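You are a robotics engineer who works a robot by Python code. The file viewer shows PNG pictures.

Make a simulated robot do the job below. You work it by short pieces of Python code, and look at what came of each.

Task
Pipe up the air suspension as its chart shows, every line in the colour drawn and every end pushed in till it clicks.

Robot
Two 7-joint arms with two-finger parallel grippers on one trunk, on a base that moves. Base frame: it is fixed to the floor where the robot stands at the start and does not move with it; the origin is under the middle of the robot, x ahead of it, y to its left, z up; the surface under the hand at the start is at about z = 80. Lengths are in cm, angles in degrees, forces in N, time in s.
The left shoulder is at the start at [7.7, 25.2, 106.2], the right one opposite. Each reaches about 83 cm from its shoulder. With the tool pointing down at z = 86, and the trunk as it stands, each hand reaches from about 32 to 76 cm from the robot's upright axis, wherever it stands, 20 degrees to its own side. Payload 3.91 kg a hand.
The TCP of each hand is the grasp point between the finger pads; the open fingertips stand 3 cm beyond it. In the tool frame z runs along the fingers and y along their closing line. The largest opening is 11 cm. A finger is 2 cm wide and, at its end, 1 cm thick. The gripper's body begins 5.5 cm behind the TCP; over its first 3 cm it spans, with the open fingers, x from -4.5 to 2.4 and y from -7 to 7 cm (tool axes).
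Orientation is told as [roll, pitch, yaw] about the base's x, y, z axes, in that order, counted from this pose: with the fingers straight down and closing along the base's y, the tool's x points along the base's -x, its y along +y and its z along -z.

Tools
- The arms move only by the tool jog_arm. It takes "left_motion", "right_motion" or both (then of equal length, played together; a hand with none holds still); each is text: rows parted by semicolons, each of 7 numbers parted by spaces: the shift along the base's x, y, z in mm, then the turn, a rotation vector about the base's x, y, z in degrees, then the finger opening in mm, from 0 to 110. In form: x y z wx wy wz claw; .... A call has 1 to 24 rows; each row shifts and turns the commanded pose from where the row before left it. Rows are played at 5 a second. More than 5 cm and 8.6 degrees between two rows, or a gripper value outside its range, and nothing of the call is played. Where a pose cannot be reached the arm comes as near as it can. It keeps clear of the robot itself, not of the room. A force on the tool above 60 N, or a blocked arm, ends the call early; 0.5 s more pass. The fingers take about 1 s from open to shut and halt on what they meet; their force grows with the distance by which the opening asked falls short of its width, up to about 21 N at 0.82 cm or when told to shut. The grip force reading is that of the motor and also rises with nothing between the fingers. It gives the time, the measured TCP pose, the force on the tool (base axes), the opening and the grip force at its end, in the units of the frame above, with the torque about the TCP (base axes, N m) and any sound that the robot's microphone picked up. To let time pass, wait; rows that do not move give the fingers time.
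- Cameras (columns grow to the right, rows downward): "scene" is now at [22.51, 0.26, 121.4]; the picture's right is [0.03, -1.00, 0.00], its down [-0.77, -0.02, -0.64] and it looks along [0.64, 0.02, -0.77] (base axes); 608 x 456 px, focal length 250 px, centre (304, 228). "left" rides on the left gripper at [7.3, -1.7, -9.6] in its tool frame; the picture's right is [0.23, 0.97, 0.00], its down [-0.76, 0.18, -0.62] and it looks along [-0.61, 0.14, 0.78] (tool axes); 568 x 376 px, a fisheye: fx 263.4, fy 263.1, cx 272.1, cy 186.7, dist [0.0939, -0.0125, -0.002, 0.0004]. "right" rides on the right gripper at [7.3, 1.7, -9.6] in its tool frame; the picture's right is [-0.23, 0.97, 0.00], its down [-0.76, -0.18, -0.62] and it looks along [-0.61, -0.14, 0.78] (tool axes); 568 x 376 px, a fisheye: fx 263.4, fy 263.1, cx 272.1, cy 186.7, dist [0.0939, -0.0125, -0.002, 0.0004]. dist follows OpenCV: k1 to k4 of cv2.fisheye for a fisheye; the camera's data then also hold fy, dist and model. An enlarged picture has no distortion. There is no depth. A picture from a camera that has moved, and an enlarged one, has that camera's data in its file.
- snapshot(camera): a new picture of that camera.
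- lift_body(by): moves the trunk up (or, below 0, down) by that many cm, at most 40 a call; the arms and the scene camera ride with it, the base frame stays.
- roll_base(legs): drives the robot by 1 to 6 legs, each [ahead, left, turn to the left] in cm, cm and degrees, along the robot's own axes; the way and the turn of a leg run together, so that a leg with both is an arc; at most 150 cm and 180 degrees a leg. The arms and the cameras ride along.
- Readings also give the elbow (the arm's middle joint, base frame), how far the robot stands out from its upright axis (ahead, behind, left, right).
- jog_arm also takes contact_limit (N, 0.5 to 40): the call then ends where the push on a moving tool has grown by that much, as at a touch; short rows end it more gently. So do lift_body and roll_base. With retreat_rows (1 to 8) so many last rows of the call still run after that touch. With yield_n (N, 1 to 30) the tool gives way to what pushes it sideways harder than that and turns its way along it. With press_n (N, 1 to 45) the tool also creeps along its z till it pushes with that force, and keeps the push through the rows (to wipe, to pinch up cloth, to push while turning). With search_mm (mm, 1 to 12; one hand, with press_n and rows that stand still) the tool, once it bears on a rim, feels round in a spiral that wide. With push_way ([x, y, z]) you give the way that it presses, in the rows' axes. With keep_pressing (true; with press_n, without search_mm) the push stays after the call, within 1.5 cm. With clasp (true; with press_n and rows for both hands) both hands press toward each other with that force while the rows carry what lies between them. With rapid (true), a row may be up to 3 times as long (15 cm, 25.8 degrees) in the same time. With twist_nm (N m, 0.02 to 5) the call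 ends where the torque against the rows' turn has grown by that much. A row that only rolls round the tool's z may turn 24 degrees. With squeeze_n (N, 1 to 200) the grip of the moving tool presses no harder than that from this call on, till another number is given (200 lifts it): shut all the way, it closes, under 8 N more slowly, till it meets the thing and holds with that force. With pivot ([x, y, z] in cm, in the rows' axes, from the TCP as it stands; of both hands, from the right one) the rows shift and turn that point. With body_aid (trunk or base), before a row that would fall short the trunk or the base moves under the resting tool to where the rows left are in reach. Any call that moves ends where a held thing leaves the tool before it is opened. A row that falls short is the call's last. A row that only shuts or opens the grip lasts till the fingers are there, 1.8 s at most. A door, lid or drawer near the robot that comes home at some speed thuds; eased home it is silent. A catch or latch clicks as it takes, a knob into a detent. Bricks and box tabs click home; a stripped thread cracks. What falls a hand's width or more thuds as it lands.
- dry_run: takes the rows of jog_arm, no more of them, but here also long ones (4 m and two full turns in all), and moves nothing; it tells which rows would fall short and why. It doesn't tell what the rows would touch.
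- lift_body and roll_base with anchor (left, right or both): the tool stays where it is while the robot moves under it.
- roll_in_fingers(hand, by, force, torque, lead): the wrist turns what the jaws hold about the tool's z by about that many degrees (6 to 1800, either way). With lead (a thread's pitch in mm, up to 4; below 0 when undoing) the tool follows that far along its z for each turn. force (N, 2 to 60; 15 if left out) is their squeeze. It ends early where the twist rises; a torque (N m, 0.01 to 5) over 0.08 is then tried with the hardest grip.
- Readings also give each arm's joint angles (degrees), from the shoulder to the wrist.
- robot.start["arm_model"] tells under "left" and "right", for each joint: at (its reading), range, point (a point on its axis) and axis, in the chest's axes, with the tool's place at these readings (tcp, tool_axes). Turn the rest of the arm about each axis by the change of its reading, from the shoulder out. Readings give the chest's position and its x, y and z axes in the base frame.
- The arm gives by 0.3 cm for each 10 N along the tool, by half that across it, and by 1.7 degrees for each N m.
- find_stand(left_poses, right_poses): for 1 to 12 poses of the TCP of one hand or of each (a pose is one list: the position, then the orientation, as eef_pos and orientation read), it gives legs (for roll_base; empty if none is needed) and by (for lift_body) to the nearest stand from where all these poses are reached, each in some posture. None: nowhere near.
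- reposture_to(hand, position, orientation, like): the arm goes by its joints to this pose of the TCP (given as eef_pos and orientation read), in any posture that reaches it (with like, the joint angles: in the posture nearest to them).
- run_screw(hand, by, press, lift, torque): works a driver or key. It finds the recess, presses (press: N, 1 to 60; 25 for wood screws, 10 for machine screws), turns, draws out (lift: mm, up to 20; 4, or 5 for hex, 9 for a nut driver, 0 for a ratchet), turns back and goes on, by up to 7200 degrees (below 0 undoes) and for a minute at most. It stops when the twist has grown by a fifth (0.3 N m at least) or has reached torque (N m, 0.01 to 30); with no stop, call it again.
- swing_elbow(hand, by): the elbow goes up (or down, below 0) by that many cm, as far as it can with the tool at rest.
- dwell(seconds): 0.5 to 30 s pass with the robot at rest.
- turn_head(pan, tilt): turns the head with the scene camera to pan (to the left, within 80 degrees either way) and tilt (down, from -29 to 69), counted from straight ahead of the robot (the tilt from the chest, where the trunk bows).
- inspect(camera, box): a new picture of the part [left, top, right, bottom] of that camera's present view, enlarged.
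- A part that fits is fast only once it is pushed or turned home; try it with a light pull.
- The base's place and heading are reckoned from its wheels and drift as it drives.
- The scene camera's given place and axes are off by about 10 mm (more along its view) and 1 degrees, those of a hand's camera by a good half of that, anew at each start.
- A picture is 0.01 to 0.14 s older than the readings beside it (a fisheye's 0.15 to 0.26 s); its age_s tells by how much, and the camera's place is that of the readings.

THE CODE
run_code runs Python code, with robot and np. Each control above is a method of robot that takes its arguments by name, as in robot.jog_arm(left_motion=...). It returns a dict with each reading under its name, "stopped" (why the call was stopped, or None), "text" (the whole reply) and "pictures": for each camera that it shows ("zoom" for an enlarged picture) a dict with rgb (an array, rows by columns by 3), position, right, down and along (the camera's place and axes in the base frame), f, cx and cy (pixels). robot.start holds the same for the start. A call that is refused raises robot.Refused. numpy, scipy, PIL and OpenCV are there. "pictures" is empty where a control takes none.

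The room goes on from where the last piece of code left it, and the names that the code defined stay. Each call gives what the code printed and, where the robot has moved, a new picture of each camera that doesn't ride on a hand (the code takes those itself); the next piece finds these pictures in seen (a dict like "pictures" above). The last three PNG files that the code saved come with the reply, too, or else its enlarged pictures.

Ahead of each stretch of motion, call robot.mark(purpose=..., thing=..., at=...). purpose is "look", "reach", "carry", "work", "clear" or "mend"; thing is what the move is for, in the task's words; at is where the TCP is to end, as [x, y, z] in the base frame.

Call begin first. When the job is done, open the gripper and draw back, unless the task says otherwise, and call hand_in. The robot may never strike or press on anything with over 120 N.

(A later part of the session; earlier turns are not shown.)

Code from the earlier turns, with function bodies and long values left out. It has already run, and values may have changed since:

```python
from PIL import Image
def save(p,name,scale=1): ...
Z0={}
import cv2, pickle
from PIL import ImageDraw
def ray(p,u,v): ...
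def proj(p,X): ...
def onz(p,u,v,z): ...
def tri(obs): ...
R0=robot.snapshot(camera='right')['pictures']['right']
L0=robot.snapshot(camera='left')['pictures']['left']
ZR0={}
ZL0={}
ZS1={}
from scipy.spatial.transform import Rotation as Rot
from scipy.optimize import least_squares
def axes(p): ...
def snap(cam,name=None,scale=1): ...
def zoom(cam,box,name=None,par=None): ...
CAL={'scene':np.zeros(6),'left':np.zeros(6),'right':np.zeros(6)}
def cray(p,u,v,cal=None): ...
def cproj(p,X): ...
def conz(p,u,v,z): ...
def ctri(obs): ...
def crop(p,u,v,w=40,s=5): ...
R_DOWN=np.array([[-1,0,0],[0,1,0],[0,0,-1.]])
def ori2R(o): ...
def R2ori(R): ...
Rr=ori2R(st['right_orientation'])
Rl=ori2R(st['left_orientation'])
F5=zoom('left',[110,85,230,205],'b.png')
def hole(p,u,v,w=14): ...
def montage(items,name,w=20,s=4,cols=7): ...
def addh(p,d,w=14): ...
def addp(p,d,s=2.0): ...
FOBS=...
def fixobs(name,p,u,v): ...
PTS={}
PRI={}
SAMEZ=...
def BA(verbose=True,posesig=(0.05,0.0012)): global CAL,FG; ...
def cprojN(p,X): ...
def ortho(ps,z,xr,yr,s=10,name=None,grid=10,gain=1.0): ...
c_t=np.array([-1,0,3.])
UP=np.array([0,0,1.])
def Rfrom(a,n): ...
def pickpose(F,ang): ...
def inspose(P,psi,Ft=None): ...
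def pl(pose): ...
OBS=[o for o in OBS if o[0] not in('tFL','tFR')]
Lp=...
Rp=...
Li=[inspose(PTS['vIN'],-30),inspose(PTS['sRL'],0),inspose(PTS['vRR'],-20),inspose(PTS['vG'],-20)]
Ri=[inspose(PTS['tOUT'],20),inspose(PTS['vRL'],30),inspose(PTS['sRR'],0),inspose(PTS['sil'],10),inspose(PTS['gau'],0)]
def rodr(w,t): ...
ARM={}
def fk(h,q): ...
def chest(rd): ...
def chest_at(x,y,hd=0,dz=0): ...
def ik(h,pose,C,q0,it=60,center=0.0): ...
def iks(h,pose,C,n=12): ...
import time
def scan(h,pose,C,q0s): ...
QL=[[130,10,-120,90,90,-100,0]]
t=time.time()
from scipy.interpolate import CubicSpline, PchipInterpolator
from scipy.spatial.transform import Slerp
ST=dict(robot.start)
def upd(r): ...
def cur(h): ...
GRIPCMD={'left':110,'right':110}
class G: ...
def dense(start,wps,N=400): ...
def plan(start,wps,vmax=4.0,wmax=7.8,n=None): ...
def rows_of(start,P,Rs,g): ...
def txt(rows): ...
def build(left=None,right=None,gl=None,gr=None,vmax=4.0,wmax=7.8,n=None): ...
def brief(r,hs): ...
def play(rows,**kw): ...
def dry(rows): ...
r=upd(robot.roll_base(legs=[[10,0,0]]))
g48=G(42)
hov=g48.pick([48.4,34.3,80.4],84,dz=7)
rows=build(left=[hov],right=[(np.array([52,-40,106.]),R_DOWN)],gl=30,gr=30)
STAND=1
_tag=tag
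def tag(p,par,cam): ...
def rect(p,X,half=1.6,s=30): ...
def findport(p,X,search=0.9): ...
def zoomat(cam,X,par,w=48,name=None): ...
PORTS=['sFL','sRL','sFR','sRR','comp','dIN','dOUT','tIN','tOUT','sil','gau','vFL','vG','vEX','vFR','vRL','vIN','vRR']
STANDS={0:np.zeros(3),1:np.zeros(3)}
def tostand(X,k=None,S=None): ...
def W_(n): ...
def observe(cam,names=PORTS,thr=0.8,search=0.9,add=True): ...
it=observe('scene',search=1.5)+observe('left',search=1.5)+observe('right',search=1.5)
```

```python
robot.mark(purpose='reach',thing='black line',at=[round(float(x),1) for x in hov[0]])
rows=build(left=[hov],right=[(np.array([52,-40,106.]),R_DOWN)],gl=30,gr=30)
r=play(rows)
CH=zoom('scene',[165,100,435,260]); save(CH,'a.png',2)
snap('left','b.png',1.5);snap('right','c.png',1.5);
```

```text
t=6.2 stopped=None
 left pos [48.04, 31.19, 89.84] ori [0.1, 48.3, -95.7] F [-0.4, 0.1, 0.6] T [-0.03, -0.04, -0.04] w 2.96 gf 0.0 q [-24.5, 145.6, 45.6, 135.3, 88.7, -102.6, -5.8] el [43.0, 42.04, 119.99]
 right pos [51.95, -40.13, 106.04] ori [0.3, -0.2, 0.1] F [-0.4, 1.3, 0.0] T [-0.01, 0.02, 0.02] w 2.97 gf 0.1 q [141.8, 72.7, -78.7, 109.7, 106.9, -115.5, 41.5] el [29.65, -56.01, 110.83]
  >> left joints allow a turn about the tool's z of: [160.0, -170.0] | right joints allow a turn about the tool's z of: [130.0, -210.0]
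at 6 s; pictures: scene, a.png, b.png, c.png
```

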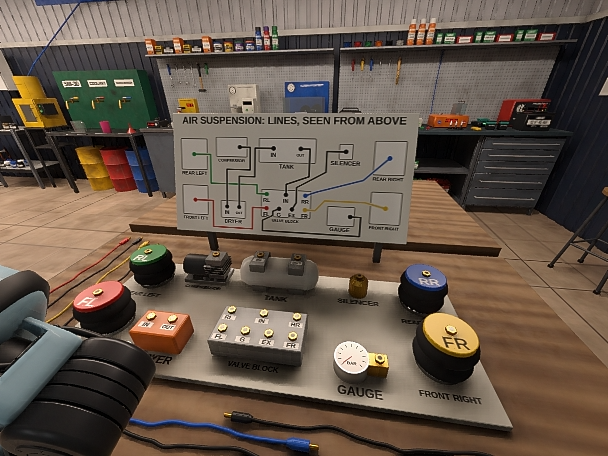

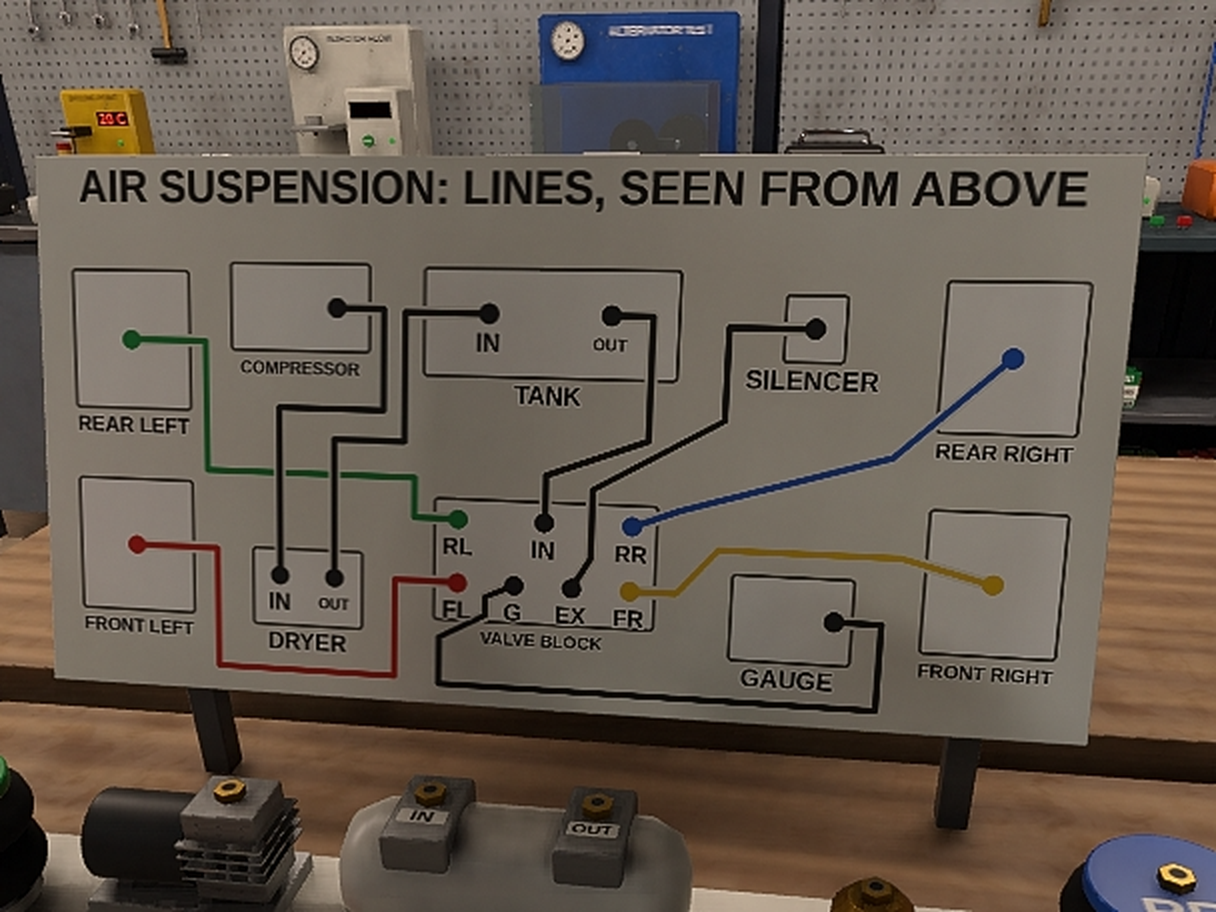

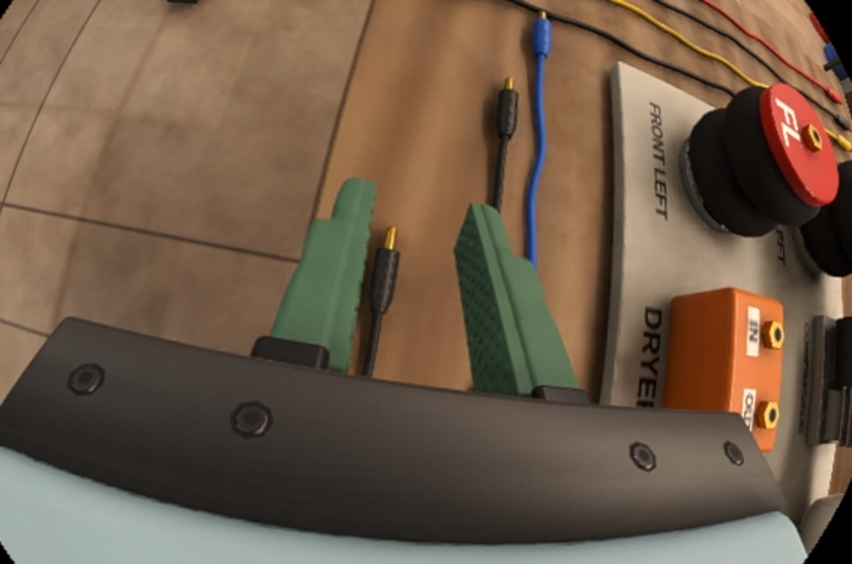

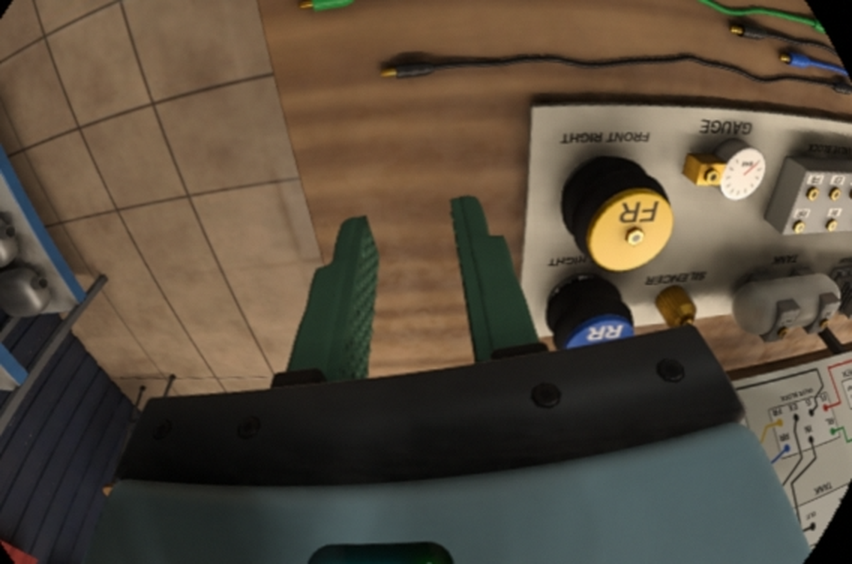

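```python
def BA(verbose=True,posesig=(0.09,0.0015),show=True):
    global CAL,FG,KEYS,DPK
    names=sorted(set(o[0] for o in OBS)); X0=[]
    for n in names:
        if n in PTS: X0.append(PTS[n])
        else:
            ob=[o for o in OBS if o[0]==n]; X0.append(conz(ob[0][1],ob[0][2],ob[0][3],81))
    keys=[];cams=['scene','left','right']; kd=[]
    def key(p):
        k=(p['cam'],)+tuple(np.round(p['op'],2))+tuple(np.round(p['Rp'][:,2],3))
        if k not in keys: keys.append(k); kd.append(p)
        return keys.index(k)
    I=np.array([names.index(o[0]) for o in OBS]); K=np.array([key(o[1]) for o in OBS]); SD=np.array([o[1]['stand'] for o in OBS])
    DC=np.array([o[1]['Rp'].T@ray(o[1],o[2],o[3])[1] for o in OBS]); SG=np.array([max(o[4]/o[1]['f'],0.0006) for o in OBS])
    fK=np.array([key(f[1]) for f in FOBS]); fDC=np.array([f[1]['Rp'].T@ray(f[1],f[5],f[6])[1] for f in FOBS]); fSG=np.array([2.5/f[1]['f'] for f in FOBS])
    fS=np.array([f[4] for f in FOBS],float); fH=np.array([f[1].get('half',5.5) for f in FOBS]); fP=np.array([f[2] for f in FOBS]); fR=np.array([f[3] for f in FOBS])
    own=np.array([f[0]==f[1]['cam'] for f in FOBS])
    nk=len(keys); kc=np.array([cams.index(k[0]) for k in keys]); kop=np.array([p['op'] for p in kd]); kR=np.array([p['Rp'] for p in kd]); ns=max(STANDS)
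    fRp=kR[fK]; fop=kop[fK].copy()
    for i,f in enumerate(FOBS):
        if own[i]: fop[i]=fP[i]+fR[i]@NOM[f[0]][0]; fRp[i]=fR[i]@NOM[f[0]][1]
    o1=21+3*ns; o2=o1+6*nk
    def res(x):
        cal=x[:18].reshape(3,6); fg=x[18:21]; S=np.vstack([np.zeros(3),x[21:o1].reshape(-1,3)]); dp=x[o1:o2].reshape(-1,6); X=x[o2:].reshape(-1,3)
        tk=cal[kc,:3]+dp[:,:3]; Rk=Rot.from_rotvec(cal[kc,3:]+dp[:,3:]).as_matrix()
        s=S[SD]; d=X[I]-[70,10,0]; c,sn=np.cos(s[:,2]),np.sin(s[:,2])
        Xw=np.stack([70+c*d[:,0]-sn*d[:,1]+s[:,0],10+sn*d[:,0]+c*d[:,1]+s[:,1],d[:,2]],1)
        Xc=np.einsum('nji,nj->ni',Rk[K],np.einsum('nji,nj->ni',kR[K],Xw-kop[K])-tk[K]); Xc/=np.linalg.norm(Xc,axis=1)[:,None]
        r=[((Xc-DC)/SG[:,None]).ravel()]
        Xw=fP+np.einsum('nij,nj->ni',fR,np.stack([fS[:,0]*(1+fg[0]),fS[:,1]*(fH+fg[1]),np.full(len(fH),3+fg[2])],1))
        t2=np.where(own[:,None],cal[kc[fK],:3],tk[fK]); R2=np.where(own[:,None,None],Rot.from_rotvec(cal[kc[fK],3:]).as_matrix(),Rk[fK])
        Xc=np.einsum('nji,nj->ni',R2,np.einsum('nji,nj->ni',fRp,Xw-fop)-t2); Xc/=np.linalg.norm(Xc,axis=1)[:,None]
        r.append(((Xc-fDC)/fSG[:,None]).ravel())
        r.append((cal/(np.array([1,1,2,.02,.02,.02])*np.array([[1],[.6],[.6]]))).ravel()); r.append(fg/0.1)
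        r.append((S[1:]/np.array([1,1,.02])).ravel()); r.append((dp/np.array([posesig[0]]*3+[posesig[1]]*3)).ravel())
        for g in SAMEZ:
            g=[names.index(n) for n in g if n in names]
            if len(g)>1: r.append((X[g[1:],2]-X[g[0],2])/0.02)
        r.append((X[:,2]-86)/30)
        for n in PRI:
            if n in names: r.append((X[names.index(n)]-PRI[n][0])/PRI[n][1])
        return np.concatenate(r)
    x0=np.r_[np.concatenate([CAL[c] for c in cams]),np.zeros(3),np.ravel([STANDS[k] for k in range(1,ns+1)]),np.zeros(6*nk),np.ravel(X0)]
    s=least_squares(res,x0,loss='soft_l1',f_scale=2.0,x_scale='jac',max_nfev=40)
    x=s.x; CAL={c:x[6*i:6*i+6] for i,c in enumerate(cams)}; FG=x[18:21]; X=x[o2:].reshape(-1,3)
    for k in range(1,ns+1): STANDS[k]=x[18+3*k:21+3*k]
    KEYS=keys; DPK=x[o1:o2].reshape(-1,6)
    sd=np.sqrt(np.diag(np.linalg.pinv(s.jac.T@s.jac)))
    for i,n in enumerate(names): PTS[n]=X[i]
    if verbose:
        print('cost',round(s.cost,1),'n',len(OBS),'fg',FG,'stands',{k:(v[:2],round(np.degrees(v[2]),2)) for k,v in STANDS.items() if k})
        for i,c in enumerate(cams): print(c,CAL[c][:3],np.degrees(CAL[c][3:]),'sd',sd[6*i:6*i+3],np.degrees(sd[6*i+3:6*i+6]))
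        if show:
            for i,n in enumerate(names): print(n,W_(n),sd[o2+3*i:o2+3*i+3])
        r=res(x); m=len(OBS)+len(FOBS); e=np.linalg.norm(r[:3*m].reshape(-1,3),axis=1)
        print('big',[(OBS[i][0] if i<len(OBS) else 'F%d'%(i-len(OBS)),i,round(e[i],1)) for i in range(m) if e[i]>2.5])
def orth(M):
    U,_,Vt=np.linalg.svd(M); return U@Vt
# nominal mounts: averaged orientation from the readings
NOM={}
for h,p0,R_,sy in (('left',L0,Rl,-1),('right',R0,Rr,1)):
    p=snap(h); NOM[h]=(np.array([7.3,1.7*sy,-9.6]),orth(R_.T@p0['Rp']+cur(h)[1].T@p['Rp'])); print(h,cur(h)[1].T@(p['op']-cur(h)[0]),np.degrees(Rot.from_matrix((R_.T@p0['Rp']).T@cur(h)[1].T@p['Rp']).as_rotvec()))
PTS['comp']=conz(CH,115,394.5,88.8)
it=observe('scene',search=1.2)+observe('left')+observe('right')
BA()
montage(it,'a.png',w=30,s=2,cols=10)
P1=zoom('left',[210,125,305,220],'b.png')
P2=zoom('left',[200,100,370,270],'c.png')
```

```text
left [ 7.27 -1.73 -9.62] [-0.15  0.01  0.08]
right [ 7.27  1.73 -9.62] [ 0.15 -0.13  0.06]
scene sFL 0.91 [ 0.07 -0.2 ]; scene sRL 0.91 [ 0.03 -0.22]; scene sFR 0.88 [-0.04 -0.11]; scene sRR 0.9 [-0.08 -0.13]; scene comp 0.9 [0.25 0.15]; scene dIN 0.88 [ 0.04 -0.17]; scene dOUT 0.88 [ 0.03 -0.17]; scene tIN 0.89 [-0.07 -0.18]; scene tOUT 0.9 [-0.09 -0.16]; scene sil 0.89 [-0.08 -0.15]; scene gau 0.88 [-0.06 -0.11]; scene vFL 0.89 [ 0.01 -0.15]; scene vG 0.89 [ 0.   -0.14]; scene vEX 0.9 [-0.01 -0.13]; scene vFR 0.89 [-0.02 -0.13]; scene vRL 0.9 [-0.   -0.15]; scene vIN 0.89 [-0.01 -0.14]; scene vRR 0.89 [-0.01 -0.13]; 
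left sFL 0.92 [ 0.11 -0.01]; left dIN 0.87 [ 0.07 -0.18]; left dOUT 0.88 [ 0.04 -0.22]; 
right sFR 0.91 [-0.12 -0.48]; right tIN 0.88 [-0.24 -0.42]; right tOUT 0.86 [-0.24 -0.35]; right gau 0.91 [-0.11 -0.39]; right vEX 0.92 [-0.09 -0.62]; right vFR 0.92 [-0.1  -0.58]; right vIN 0.92 [-0.1  -0.61]; right vRR 0.92 [-0.11 -0.54]; 
cost 17.1 n 113 fg [-0.03  0.11  0.01] stands {1: (array([ 0.08, -0.19]), np.float64(-0.15))}
scene [0.7  0.38 2.04] [-0.73 -0.36  0.35] sd [0.08 0.11 0.15] [0.17 0.11 0.08]
left [-0.22  0.13  1.36] [ 0.21 -0.57  0.07] sd [0.04 0.08 0.13] [0.2  0.12 0.1 ]
right [-0.18 -0.19 -0.43] [-0.32  0.08 -0.69] sd [0.04 0.08 0.15] [0.2 0.1 0.1]
bFL [63.96 49.93 80.91] [0.26 0.17 0.25]
bFR [ 55.05 -29.66  80.91] [0.21 0.2  0.25]
comp [90.78 25.21 86.  ] [43.34 20.49 30.  ]
dIN [68.88 29.97 86.8 ] [0.17 0.08 0.16]
dOUT [68.39 25.6  86.8 ] [0.17 0.08 0.16]
gau [ 62.92 -11.94  84.54] [0.17 0.08 0.17]
sFL [71.85 41.44 89.81] [0.19 0.1  0.16]
sFR [ 64.66 -23.12  89.81] [0.17 0.09 0.16]
sRL [86.12 39.82 89.81] [0.24 0.14 0.16]
sRR [ 79.01 -24.74  89.81] [0.21 0.13 0.16]
sil [ 82.18 -11.5   86.21] [0.25 0.11 0.21]
tIN [85.35 11.85 89.74] [0.22 0.1  0.2 ]
tOUT [84.38  2.9  89.74] [0.22 0.09 0.2 ]
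vEX [66.49  7.24 85.73] [0.17 0.06 0.17]
vFL [67.47 16.   85.73] [0.18 0.07 0.17]
vFR [66.    2.86 85.73] [0.17 0.06 0.17]
vG [66.98 11.62 85.73] [0.17 0.07 0.17]
vIN [71.11  8.93 85.73] [0.18 0.07 0.17]
vRL [71.85 15.51 85.73] [0.19 0.08 0.17]
vRR [70.38  2.36 85.73] [0.18 0.07 0.17]
big []
at 6 s; pictures: a.png, b.png, c.png
```

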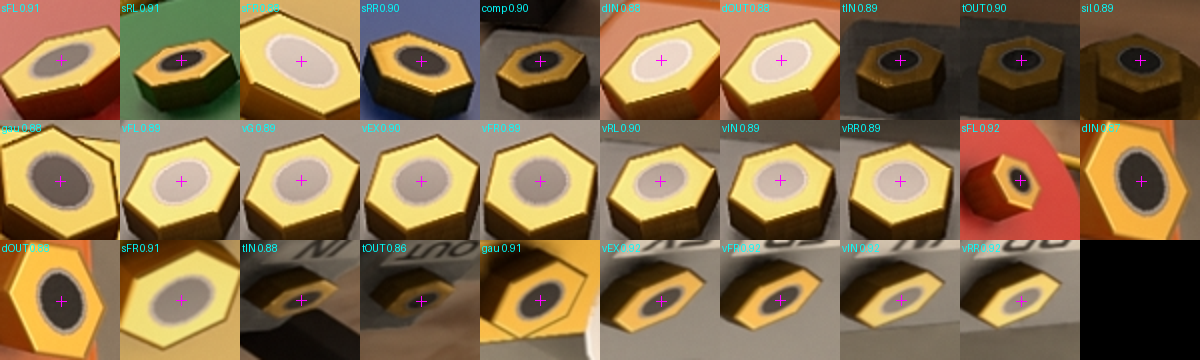

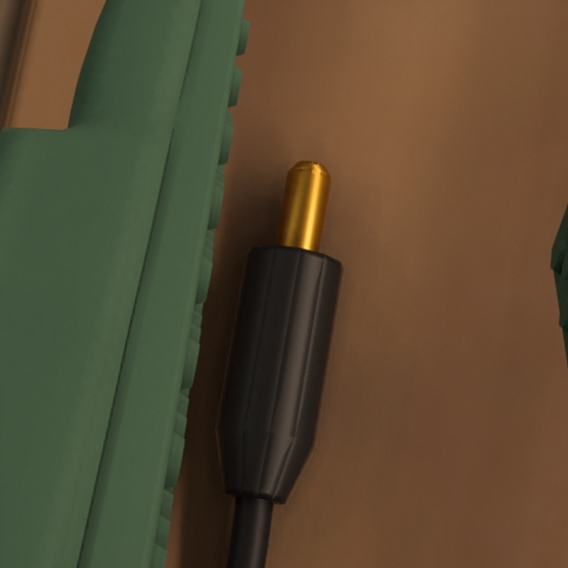

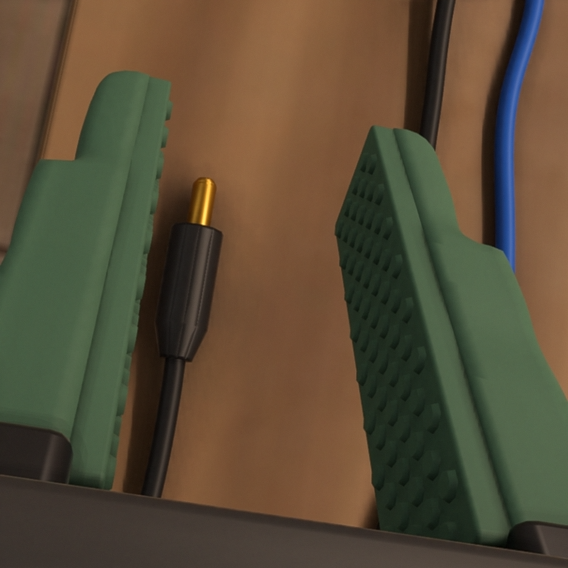

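```python
P2['half']=1.48; Pc,Rc=cur('left')
FOBS+=[('left',P2,Pc,Rc,(1,-1),168,80),('left',P2,Pc,Rc,(1,1),374,126),('left',P2,Pc,Rc,(-1,1),335,228)]
it=addp(P1,{'K3L':(311,161.5)})+addp(F5,{'K3L':(444,155)},1.5)+addp(ZR0[2],{'K3L':(267,387.5)},1.5)
parL=snap('left'); parR=snap('right')
P3=zoom('left',[290,0,400,110],'b.png',parL); P4=zoom('left',[370,5,470,105],'c.png',parL)
PRI['comp']=(np.array([86,25,88.8]),np.array([50,50,3]))
montage(it+[('f',f[1],f[5],f[6]) for f in FOBS[-3:]],'a.png')
BA(show=False); print(W_('K3L'))
for z in (80.3,80.5,80.7):
    q=[conz(P1,u,v,z) for u,v in [(311,161.5),(249,250),(343,265),(217,430),(315,445),(226,490),(288,501),(283,205),(327,212)]]
    f=(q[1]+q[2])/2; m=(q[3]+q[4])/2; e=(q[5]+q[6])/2
    print(z,'tip',q[0],'front',f,'spig',np.linalg.norm(q[0]-f),'cyl',np.linalg.norm(m-f),'sleeve',np.linalg.norm(e-f),'dia',np.linalg.norm(q[1]-q[2]),np.linalg.norm(q[3]-q[4]),'sd',np.linalg.norm(q[7]-q[8]),'ang',np.degrees(np.arctan2(*(q[0]-e)[1::-1])))
```

```text
cost 17.9 n 116 fg [-0.02  0.13  0.01] stands {1: (array([ 0.08, -0.19]), np.float64(-0.15))}
scene [0.71 0.38 2.  ] [-0.71 -0.37  0.34] sd [0.08 0.11 0.12] [0.16 0.11 0.08]
left [-0.21  0.14  1.34] [ 0.24 -0.59  0.06] sd [0.03 0.07 0.1 ] [0.19 0.12 0.1 ]
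right [-0.19 -0.19 -0.47] [-0.33  0.09 -0.7 ] sd [0.04 0.08 0.11] [0.2  0.1  0.09]
big []
[48.2  35.18 80.72]
80.3 tip [48.22 35.32 80.3 ] front [48.1  33.97 80.3 ] spig 1.3574168449758204 cyl 2.4654922869723266 sleeve 3.2359273147366214 dia 1.2792505436514543 1.3030421910978984 sd 0.6025805776609194 ang 84.48879098315987
80.5 tip [48.2  35.26 80.5 ] front [48.08 33.92 80.5 ] spig 1.3438509266321839 cyl 2.4408523488680256 sleeve 3.2035877089035627 dia 1.26646581324203 1.2900196888148423 sd 0.5965584342476593 ang 84.48879098315986
80.7 tip [48.18 35.2  80.7 ] front [48.06 33.87 80.7 ] spig 1.3302850082885422 cyl 2.4162124107637224 sleeve 3.1712481030705018 dia 1.2536810828326055 1.276997186531794 sd 0.5905362908344125 ang 84.48879098315984
at 6 s; pictures: b.png, c.png, a.png
```

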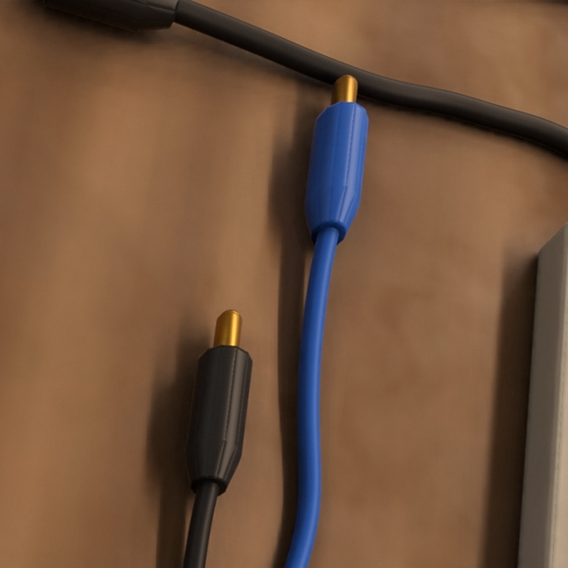

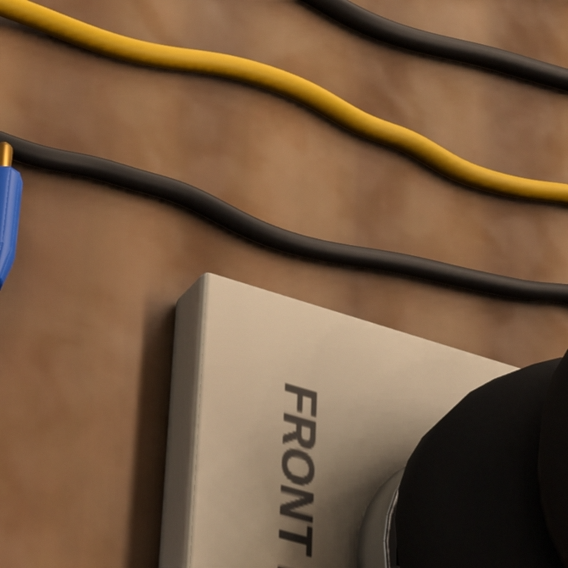

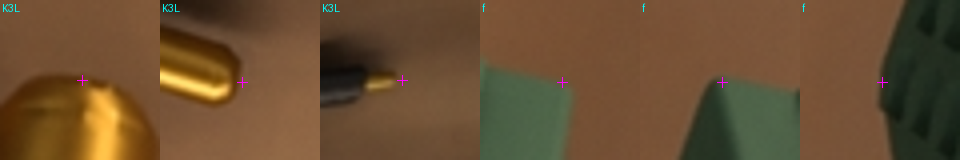

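```python
OBS=[o for o in OBS if o[0]!='K3L']
it=addp(P1,{'K3L':(310,163)})+addp(F5,{'K3L':(442.5,154.5)},1.5)+addp(ZR0[2],{'K3L':(265,388)},1.5)
it+=addp(P4,{'bFL':(207,273),'bFLb':(176,304)})+addp(Z0[1],{'bFLb':(463,139)})+addp(ZS1[0],{'bFLb':(22,412)})+addp(ZL0[0],{'bFLb':(155,264)})
it+=addp(P3,{'BL':(346,79),'K2L':(231,313)})+addp(Z0[1],{'BL':(297,222),'K2L':(420,280)})+addp(ZL0[0],{'BL':(225,214),'K2L':(122,151)})
montage(it,'a.png')
BA(show=False)
for n in ('K3L','BL','K2L','bFL','bFLb'): print(n,W_(n))
```

```text
cost 20.5 n 127 fg [-0.02  0.13  0.01] stands {1: (array([ 0.08, -0.19]), np.float64(-0.15))}
scene [0.7  0.4  2.01] [-0.63 -0.36  0.38] sd [0.08 0.1  0.12] [0.16 0.11 0.08]
left [-0.21  0.09  1.33] [ 0.03 -0.59  0.04] sd [0.03 0.07 0.1 ] [0.16 0.12 0.1 ]
right [-0.19 -0.21 -0.47] [-0.41  0.09 -0.66] sd [0.04 0.08 0.11] [0.19 0.1  0.09]
big []
K3L [48.23 35.13 80.7 ]
BL [58.12 53.1  80.7 ]
K2L [55.08 45.96 80.71]
bFL [64.02 49.95 81.02]
bFLb [63.95 49.87 79.91]
at 6 s; pictures: a.png
```

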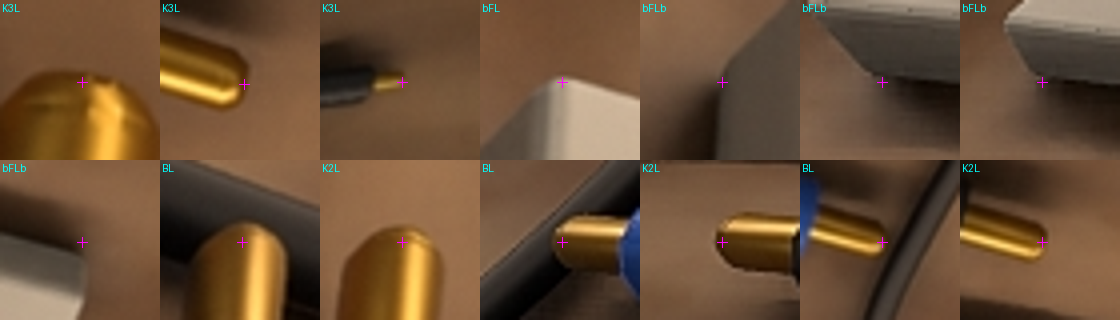

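```python
def sync(h,par=None):
    "take the hand's pose from its camera's reading, so that image measures and moves share one reading"
    par=par or snap(h); R=orth(par['Rp']@NOM[h][1].T+cur(h)[1]); P=par['op']-R@NOM[h][0]
    P[2]=0.5*(P[2]+ST[h+'_eef_pos'][2])
    ST[h+'_eef_pos']=[round(float(x),3) for x in P]; ST[h+'_orientation']=[round(float(x),3) for x in R2ori(R)]; return par
TZ=79.92; AZ=80.62
sync('left')
q=[conz(P1,u,v,AZ) for u,v in [(310,163),(249,250),(343,265),(226,490),(288,501)]]
Ff=(q[1]+q[2])/2; ang=np.degrees(np.arctan2(*(q[0]-(q[3]+q[4])/2)[1::-1])); print(Ff,ang)
g48=G(42,h=0.62)
tgt=g48.pick(Ff,ang,0.5)
robot.mark(purpose='reach',thing='black line',at=pl(g48.pick(Ff,ang))[:3])
r=play(build(left=[tgt],vmax=2.5))
P5=zoom('left',[200,100,370,270],'a.png')
r=play({'left':[[0,0,-1,0,0,0,30]]*10},contact_limit=2.5)
P_,R_=cur('left'); print('corner',P_+R_@c_t)
P6=zoom('left',[200,100,370,270],'b.png')
```

```text
[48.07 33.87 80.62] 84.60866460541672
t=7.3 stopped=None
 left pos [47.71, 30.7, 83.0] ori [0.3, 47.8, -95.3] F [0.4, 0.3, 0.2] T [-0.01, -0.01, 0.0] w 2.96 gf 0.1 q [-37.2, 146.8, 45.6, 132.3, 80.2, -102.2, -0.1] el [45.51, 41.62, 114.14]
  >> left joints allow a turn about the tool's z of: [170.0, -170.0]
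t=8.9 stopped=stopped in row 6 (left hand): the force on the tool changed by as much as was asked; the commanded pose now lies on the row's line, as far along as the tool got
 left pos [47.79, 30.72, 82.74] ori [0.3, 47.7, -95.4] F [0.3, 1.1, -0.3] T [-0.01, 0.0, -0.03] w 2.96 gf 0.1 q [-37.5, 147.0, 45.3, 132.2, 79.8, -101.9, 0.1] el [45.81, 41.63, 113.69]
  >> left joints allow a turn about the tool's z of: [170.0, -170.0] | stopped in row 6 (left hand): the force on the tool changed by as much as was asked; the commanded pose now lies on the row's line, as far along as the tool got
corner [47.95 32.26 79.98]
at 9 s; pictures: scene, a.png, b.png
```

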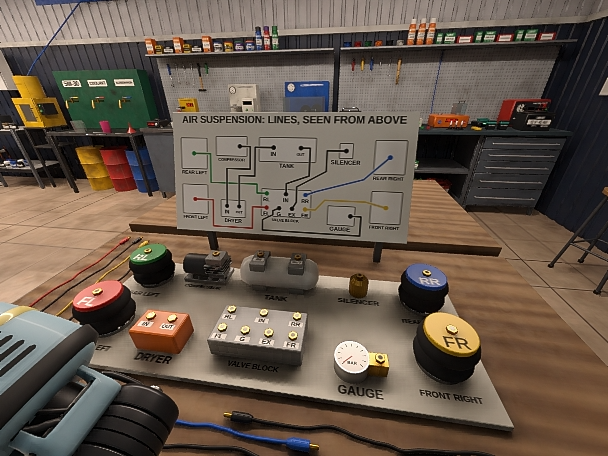

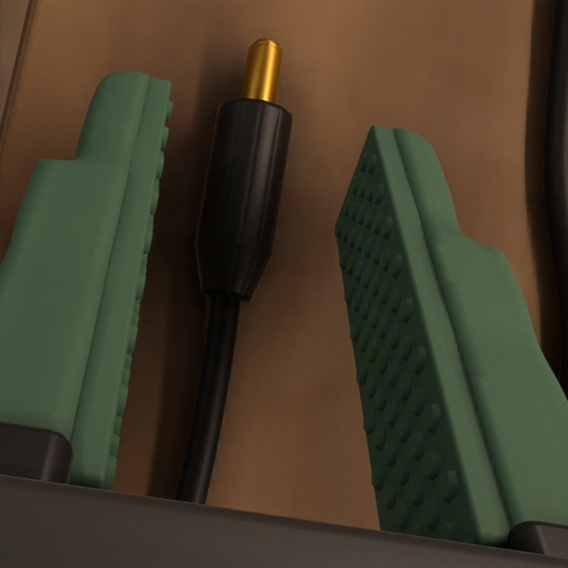

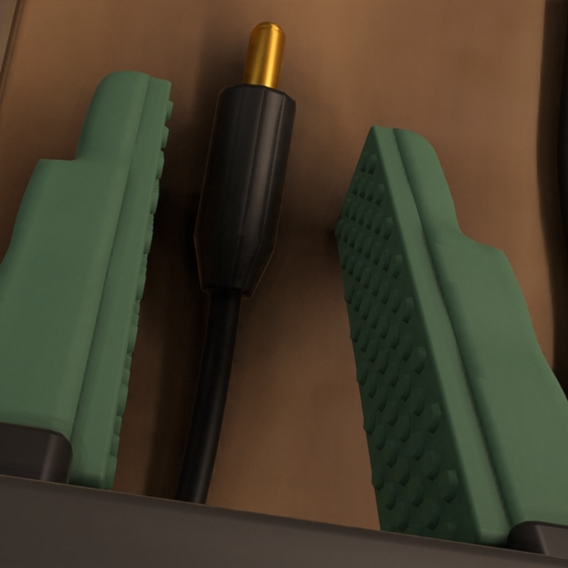

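```python
r=play({'left':[[0,0,0.3,0,0,0,0]]})
P_,R_=cur('left'); print('corner',P_+R_@c_t)
par=snap('left')
P7=zoom('left',[225,95,320,190],'a.png',par)
P8=zoom('left',[200,100,370,270],'b.png',par)
```

```text
t=9.7 stopped=None
 left pos [47.72, 30.8, 82.79] ori [0.3, 47.7, -95.4] F [-0.4, -0.3, 0.2] T [0.01, -0.01, 0.01] w 1.15 gf 21.2 q [-37.4, 146.8, 45.2, 132.4, 79.7, -101.9, 0.2] el [45.73, 41.83, 113.86]
  >> left joints allow a turn about the tool's z of: [170.0, -170.0]
corner [47.88 32.34 80.03]
at 10 s; pictures: scene, a.png, b.png
```

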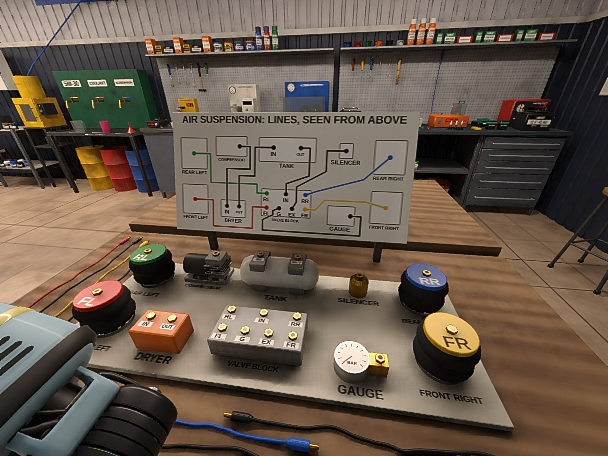

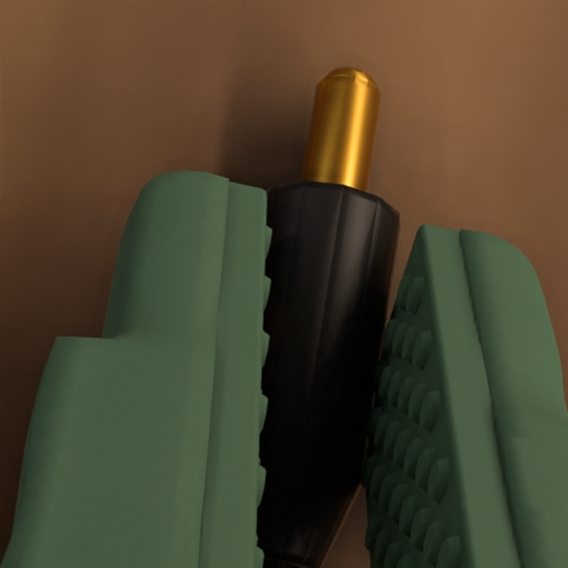

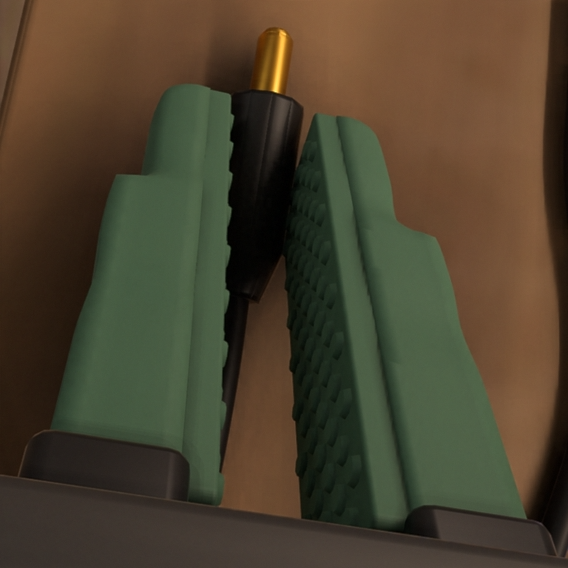

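```python
def tray(p,u,v):
    h=p['cam']; c=CAL[h]; dc=p['Rp'].T@ray(p,u,v)[1]; t,Rm=NOM[h]
    return t+Rm@c[:3], Rm@Rot.from_rotvec(c[3:]).apply(dc)
def tproj(p,Xt):
    h=p['cam']; t,Rm=NOM[h]; Xc=(np.atleast_2d(Xt)-t)@Rm
    return cprojN(p,p['op']+Xc@p['Rp'].T)
def onplug(p,u,v,g,h):
    o,d=tray(p,u,v); return o+d*((c_t@g.n+h-o@g.n)/(d@g.n))
tip=onplug(P7,350,71,g48,0.63); print('tip tool',tip,'nominal',g48.F+1.3*g48.a, 'along',(tip-c_t)@g48.a)
print(onplug(P7,314,115,g48,.63),onplug(P7,378,125,g48,.63),onplug(P7,399,212,g48,.63))
SP=1.32
g=G(42,h=0.63); g.F=tip-SP*g.a; g.F[1]=0
GL=g
P_,R_=cur('left')
pre=g.ins(W_('vIN'),-50,SP+1.5)
mid=Slerp([0,1],Rot.from_matrix([R_,pre[1]]))
wps=[(P_+[0,-1,5],mid(0.06).as_matrix()),(np.array([56,21,97.]),mid(0.55).as_matrix()),(pre[0]+[-1.5,1,4],mid(0.97).as_matrix()),pre]
rows=build(left=wps); print(pl(pre))
if dry(rows):
    robot.mark(purpose='look',thing='valve block',at=pl(cur('left'))[:3])
    upd(robot.turn_head(pan=0,tilt=45))
    robot.mark(purpose='carry',thing='black line to valve block IN',at=pl(g.ins(W_('vIN'),-50))[:3])
    r=play(rows)
    par=snap('left','a.png',1.5)
    P9=zoom('left',[225,95,320,190],'b.png',par)
    ps=snap('scene'); P10=zoomat('scene',W_('vIN')+[0,0,2],ps,name='c.png')
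```

```text
tip tool [ 1.46 -0.02  4.79] nominal [1.43 0.   4.78] along 2.9809931671753693
[ 1.13 -0.28  4.43] [1.16 0.31 4.46] [0.64 0.61 3.88]
[69.77, 10.55, 91.83, 0.0, -42.0, -50.0]
dry 16 rows: every row is in reach
t=14.6 stopped=None
 left pos [69.86, 10.54, 92.08] ori [-0.3, -42.0, -50.1] F [0.2, 0.7, -0.3] T [-0.01, 0.01, 0.01] w 1.14 gf 21.0 q [-44.7, 138.2, 73.8, 104.2, 86.9, -39.2, 15.9] el [43.96, 45.2, 110.96]
  >> left joints allow a turn about the tool's z of: [180.0, -160.0]
at 15 s; pictures: scene, a.png, b.png, c.png
```

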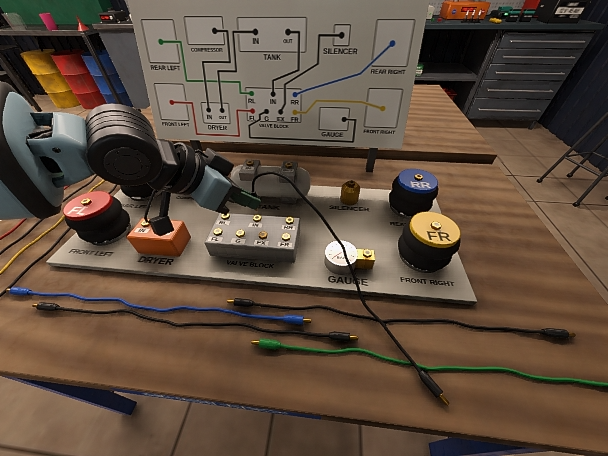

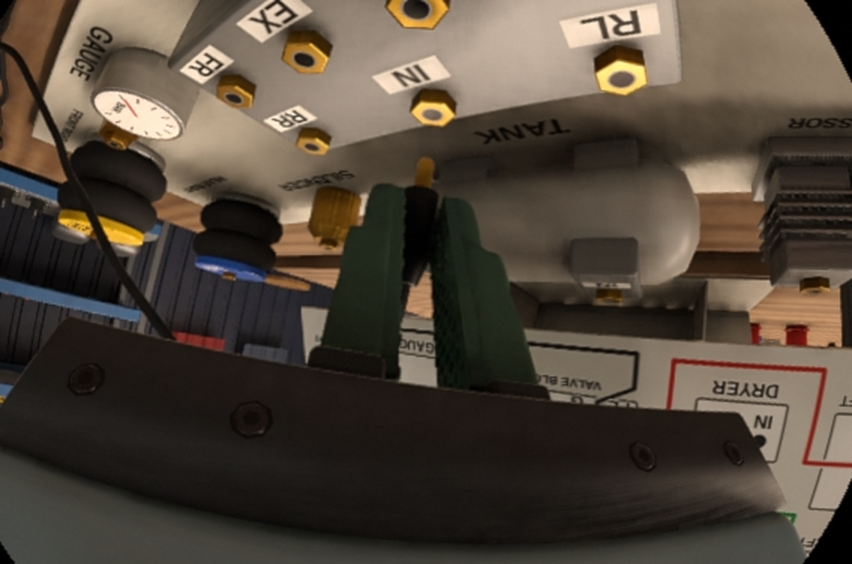

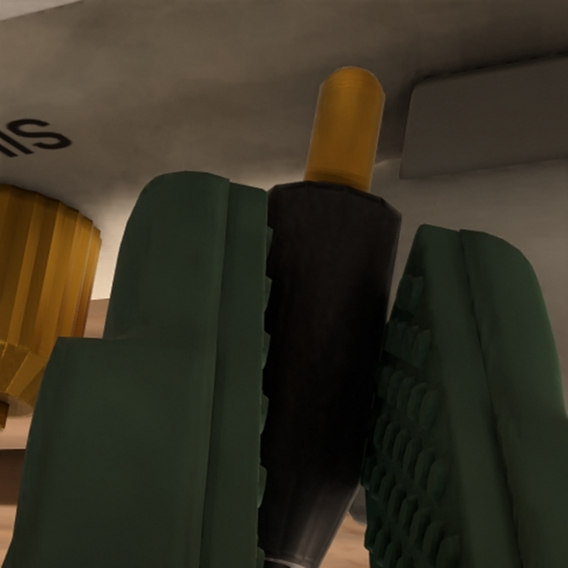

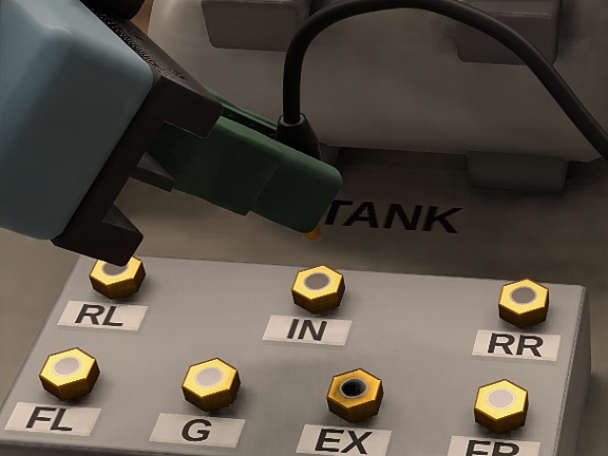

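```python
n0=len(OBS)
it=observe('left',thr=0.85)+observe('scene',thr=0.85)
montage(it,'a.png',w=40,s=2,cols=8)
BA(show=True)
def measure(h,n,g,name=None):
    par=sync(h); P_,R_=cur(h)
    tipt=g.F+SP*g.a
    # the tip in the world as this camera reading has it
    t,Rm=NOM[h]; tipw=par['op']+par['Rp']@(Rm.T@(tipt-t))
    X=W_(n); p=zoomat(h,(X+tipw)/2,par,w=50); uv,sc,Y=findport(p,X,0.7)
    if name:
        im=Image.fromarray(p['rgb'].astype(np.uint8)); d=ImageDraw.Draw(im)
        for (x,y),c in ((uv,(255,0,255)),(cprojN(p,tipw[None])[0],(0,255,255)),(cprojN(p,(tipw+UP*SP)[None])[0],(0,255,255)),(cprojN(p,np.array([[tipw[0],tipw[1],X[2]]]))[0],(0,255,0))):
            d.line([x-5,y,x+5,y],fill=c); d.line([x,y-5,x,y+5],fill=c)
        im.save(name)
    o,d=cray(p,*uv); Yn=o+d*((X-o)@d)
    print('score',round(sc,2),'tip',tipw,'map',X,'onz',Y,'nearest',Yn,'axis',R_@g.a)
    return tipw,X,Y,Yn,p,uv
m=measure('left','vIN',GL,'b.png')
uvs,sc,Y=findport(P10,W_('vIN')); print(ctri([(m[4],*m[5]),(P10,*uvs)]),ctri([(P9,352,71),(P10,314,237)]), cprojN(P10,m[0][None]))
```

```text
left comp 0.91 [-0.37 -0.11]; left sil 0.91 [ 0.02 -0.33]; left gau 0.93 [-0.13  0.08]; left vEX 0.88 [-0.2   0.06]; left vFR 0.91 [-0.18  0.08]; left vRL 0.88 [-0.28 -0.06]; left vIN 0.86 [-0.23  0.02]; left vRR 0.89 [-0.2   0.03]; 
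scene sFL 0.91 [-0.09 -0.03]; scene sFR 0.89 [0.04 0.03]; scene sRR 0.9 [0.04 0.05]; scene tIN 0.9 [-0.05  0.04]; scene tOUT 0.9 [-0.03  0.05]; scene sil 0.89 [0.01 0.06]; scene gau 0.9 [0.03 0.03]; scene vFL 0.9 [-0.03  0.02]; scene vG 0.89 [-0.02  0.03]; scene vEX 0.86 [-0.02  0.04]; scene vFR 0.9 [-0.    0.03]; scene vIN 0.9 [-0.02  0.03]; scene vRR 0.91 [-0.    0.04]; 
cost 24.0 n 148 fg [-0.02  0.13  0.02] stands {1: (array([ 0.08, -0.2 ]), np.float64(-0.16))}
scene [0.72 0.4  2.  ] [-0.72 -0.39  0.37] sd [0.08 0.09 0.1 ] [0.12 0.09 0.07]
left [-0.2   0.15  1.34] [ 0.26 -0.61  0.03] sd [0.03 0.06 0.08] [0.11 0.09 0.08]
right [-0.19 -0.19 -0.46] [-0.3  0.1 -0.7] sd [0.04 0.07 0.09] [0.15 0.09 0.08]
BL [58.02 53.04 80.75] [0.17 0.19 0.2 ]
K2L [54.99 45.93 80.74] [0.15 0.15 0.2 ]
K3L [48.17 35.1  80.7 ] [0.1  0.08 0.19]
bFL [63.9  49.89 81.06] [0.19 0.15 0.19]
bFLb [63.82 49.81 79.96] [0.22 0.19 0.22]
bFR [ 54.94 -29.56  81.06] [0.17 0.17 0.19]
comp [86.71 23.33 88.8 ] [0.2  0.11 0.11]
dIN [68.82 29.96 86.83] [0.11 0.07 0.1 ]
dOUT [68.33 25.59 86.83] [0.11 0.07 0.1 ]
gau [ 62.86 -11.93  84.58] [0.11 0.07 0.1 ]
sFL [71.78 41.43 89.83] [0.13 0.09 0.1 ]
sFR [ 64.61 -23.1   89.84] [0.11 0.08 0.1 ]
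sRL [86.06 39.81 89.84] [0.16 0.12 0.1 ]
sRR [ 78.95 -24.72  89.83] [0.15 0.11 0.1 ]
sil [ 82.03 -11.46  86.33] [0.15 0.09 0.11]
tIN [85.25 11.84 89.8 ] [0.15 0.08 0.12]
tOUT [84.27  2.9  89.8 ] [0.15 0.08 0.12]
vEX [66.42  7.24 85.77] [0.11 0.06 0.1 ]
vFL [67.4  15.99 85.78] [0.11 0.06 0.1 ]
vFR [65.93  2.86 85.78] [0.11 0.06 0.1 ]
vG [66.9  11.61 85.78] [0.11 0.06 0.1 ]
vIN [71.04  8.93 85.78] [0.12 0.06 0.1 ]
vRL [71.76 15.48 85.79] [0.12 0.07 0.1 ]
vRR [70.3   2.36 85.79] [0.12 0.06 0.1 ]
big []
score 0.87 tip [71.17  8.75 87.44] map [71.04  8.93 85.78] onz [70.91  8.94 85.78] nearest [70.96  8.89 85.73] axis [-0. -0. -1.]
(array([70.93,  8.94, 85.81]), array([0.04, 0.04])) (array([71.14,  8.8 , 87.49]), array([0.03, 0.03])) [[315.94 238.69]]
at 15 s; pictures: a.png, b.png
```

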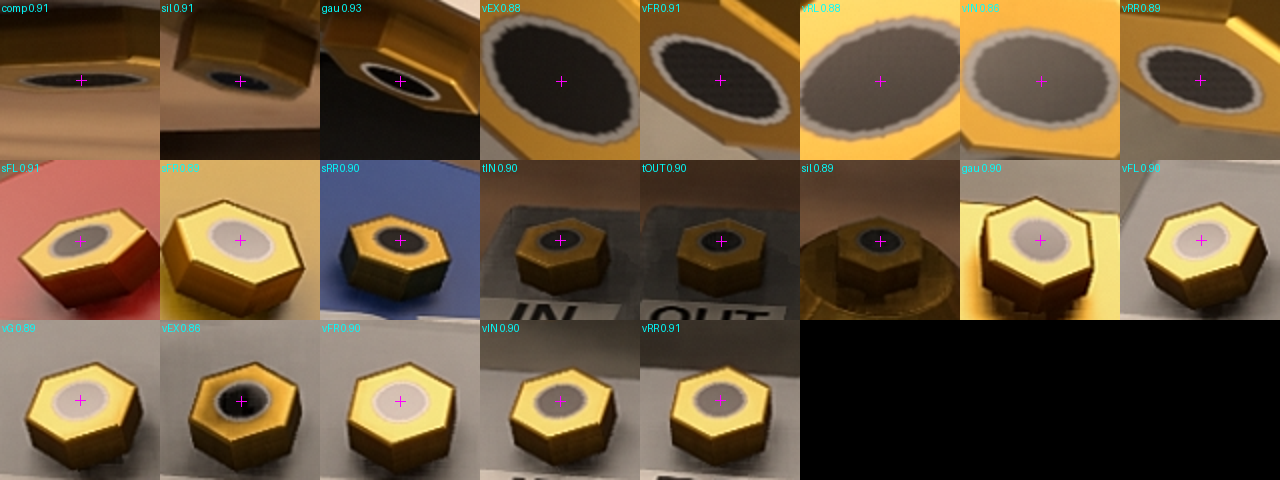

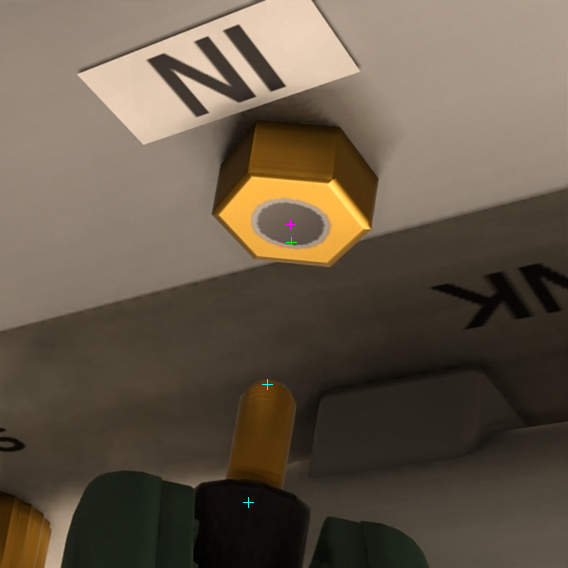

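```python
P_,R_=cur('left')
d=np.array([70.94,8.93,85.8+0.35])-np.array([71.16,8.78,87.45])
r=play({'left':[list(d*10*f)+[0,0,0,0] for f in (0.5,0.35,0.15)]})
m=measure('left','vIN',GL,'b.png')
```

```text
t=15.5 stopped=None
 left pos [69.67, 10.48, 90.58] ori [-0.3, -42.0, -50.0] F [0.5, -0.7, -1.2] T [-0.01, 0.02, -0.01] w 1.14 gf 20.8 q [-45.7, 138.1, 72.7, 104.5, 85.2, -37.9, 16.7] el [43.81, 45.24, 110.53]
  >> left joints allow a turn about the tool's z of: [190.0, -150.0]
score 0.89 tip [71.07  8.9  86.03] map [71.04  8.93 85.78] onz [70.86  9.12 85.78] nearest [71.    8.98 85.67] axis [-0. -0. -1.]
at 16 s; pictures: scene, b.png
```

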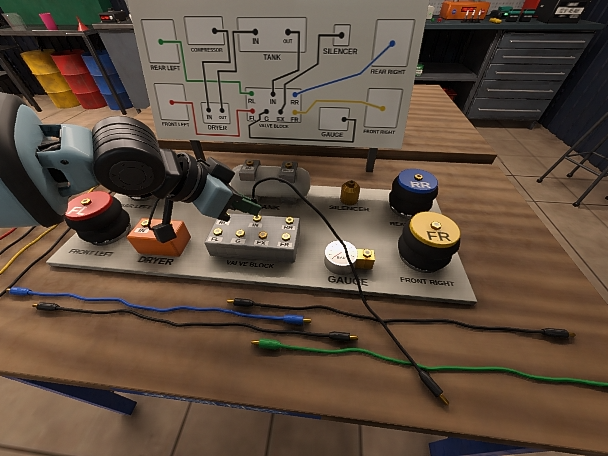

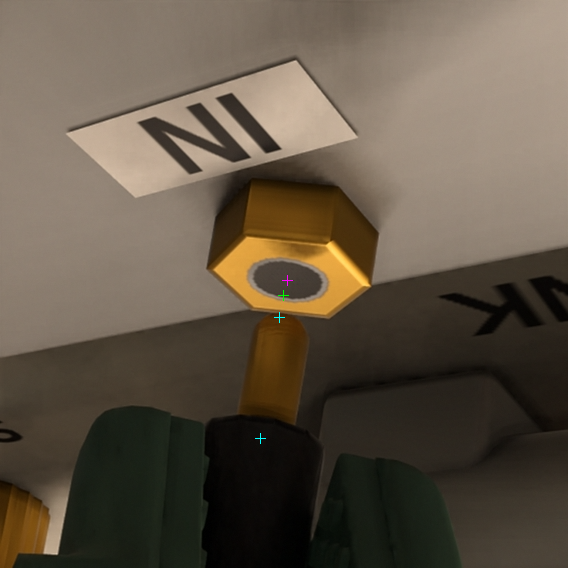

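```python
robot.mark(purpose='work',thing='black line into valve block IN',at=pl(GL.ins(W_('vIN'),-50))[:3])
r=play({'left':[[0,0,-2,0,0,0,0]]*11},contact_limit=14)
par=snap('left'); Q=zoom('left',[230,55,330,155],'a.png',par)
P_,R_=cur('left'); print('front',P_+R_@GL.F)
```

```text
t=18.1 stopped=None
 left pos [69.57, 10.62, 88.83] ori [-0.1, -42.6, -50.3] F [-1.1, 0.4, 8.7] T [-0.12, -0.07, 0.02] w 1.14 gf 21.3 q [-47.2, 138.1, 71.4, 104.6, 82.4, -35.4, 18.0] el [44.45, 45.27, 109.62]
  >> left joints allow a turn about the tool's z of: [190.0, -150.0] | heard: snap
front [70.94  8.96 85.63]
at 18 s; pictures: scene, a.png
```

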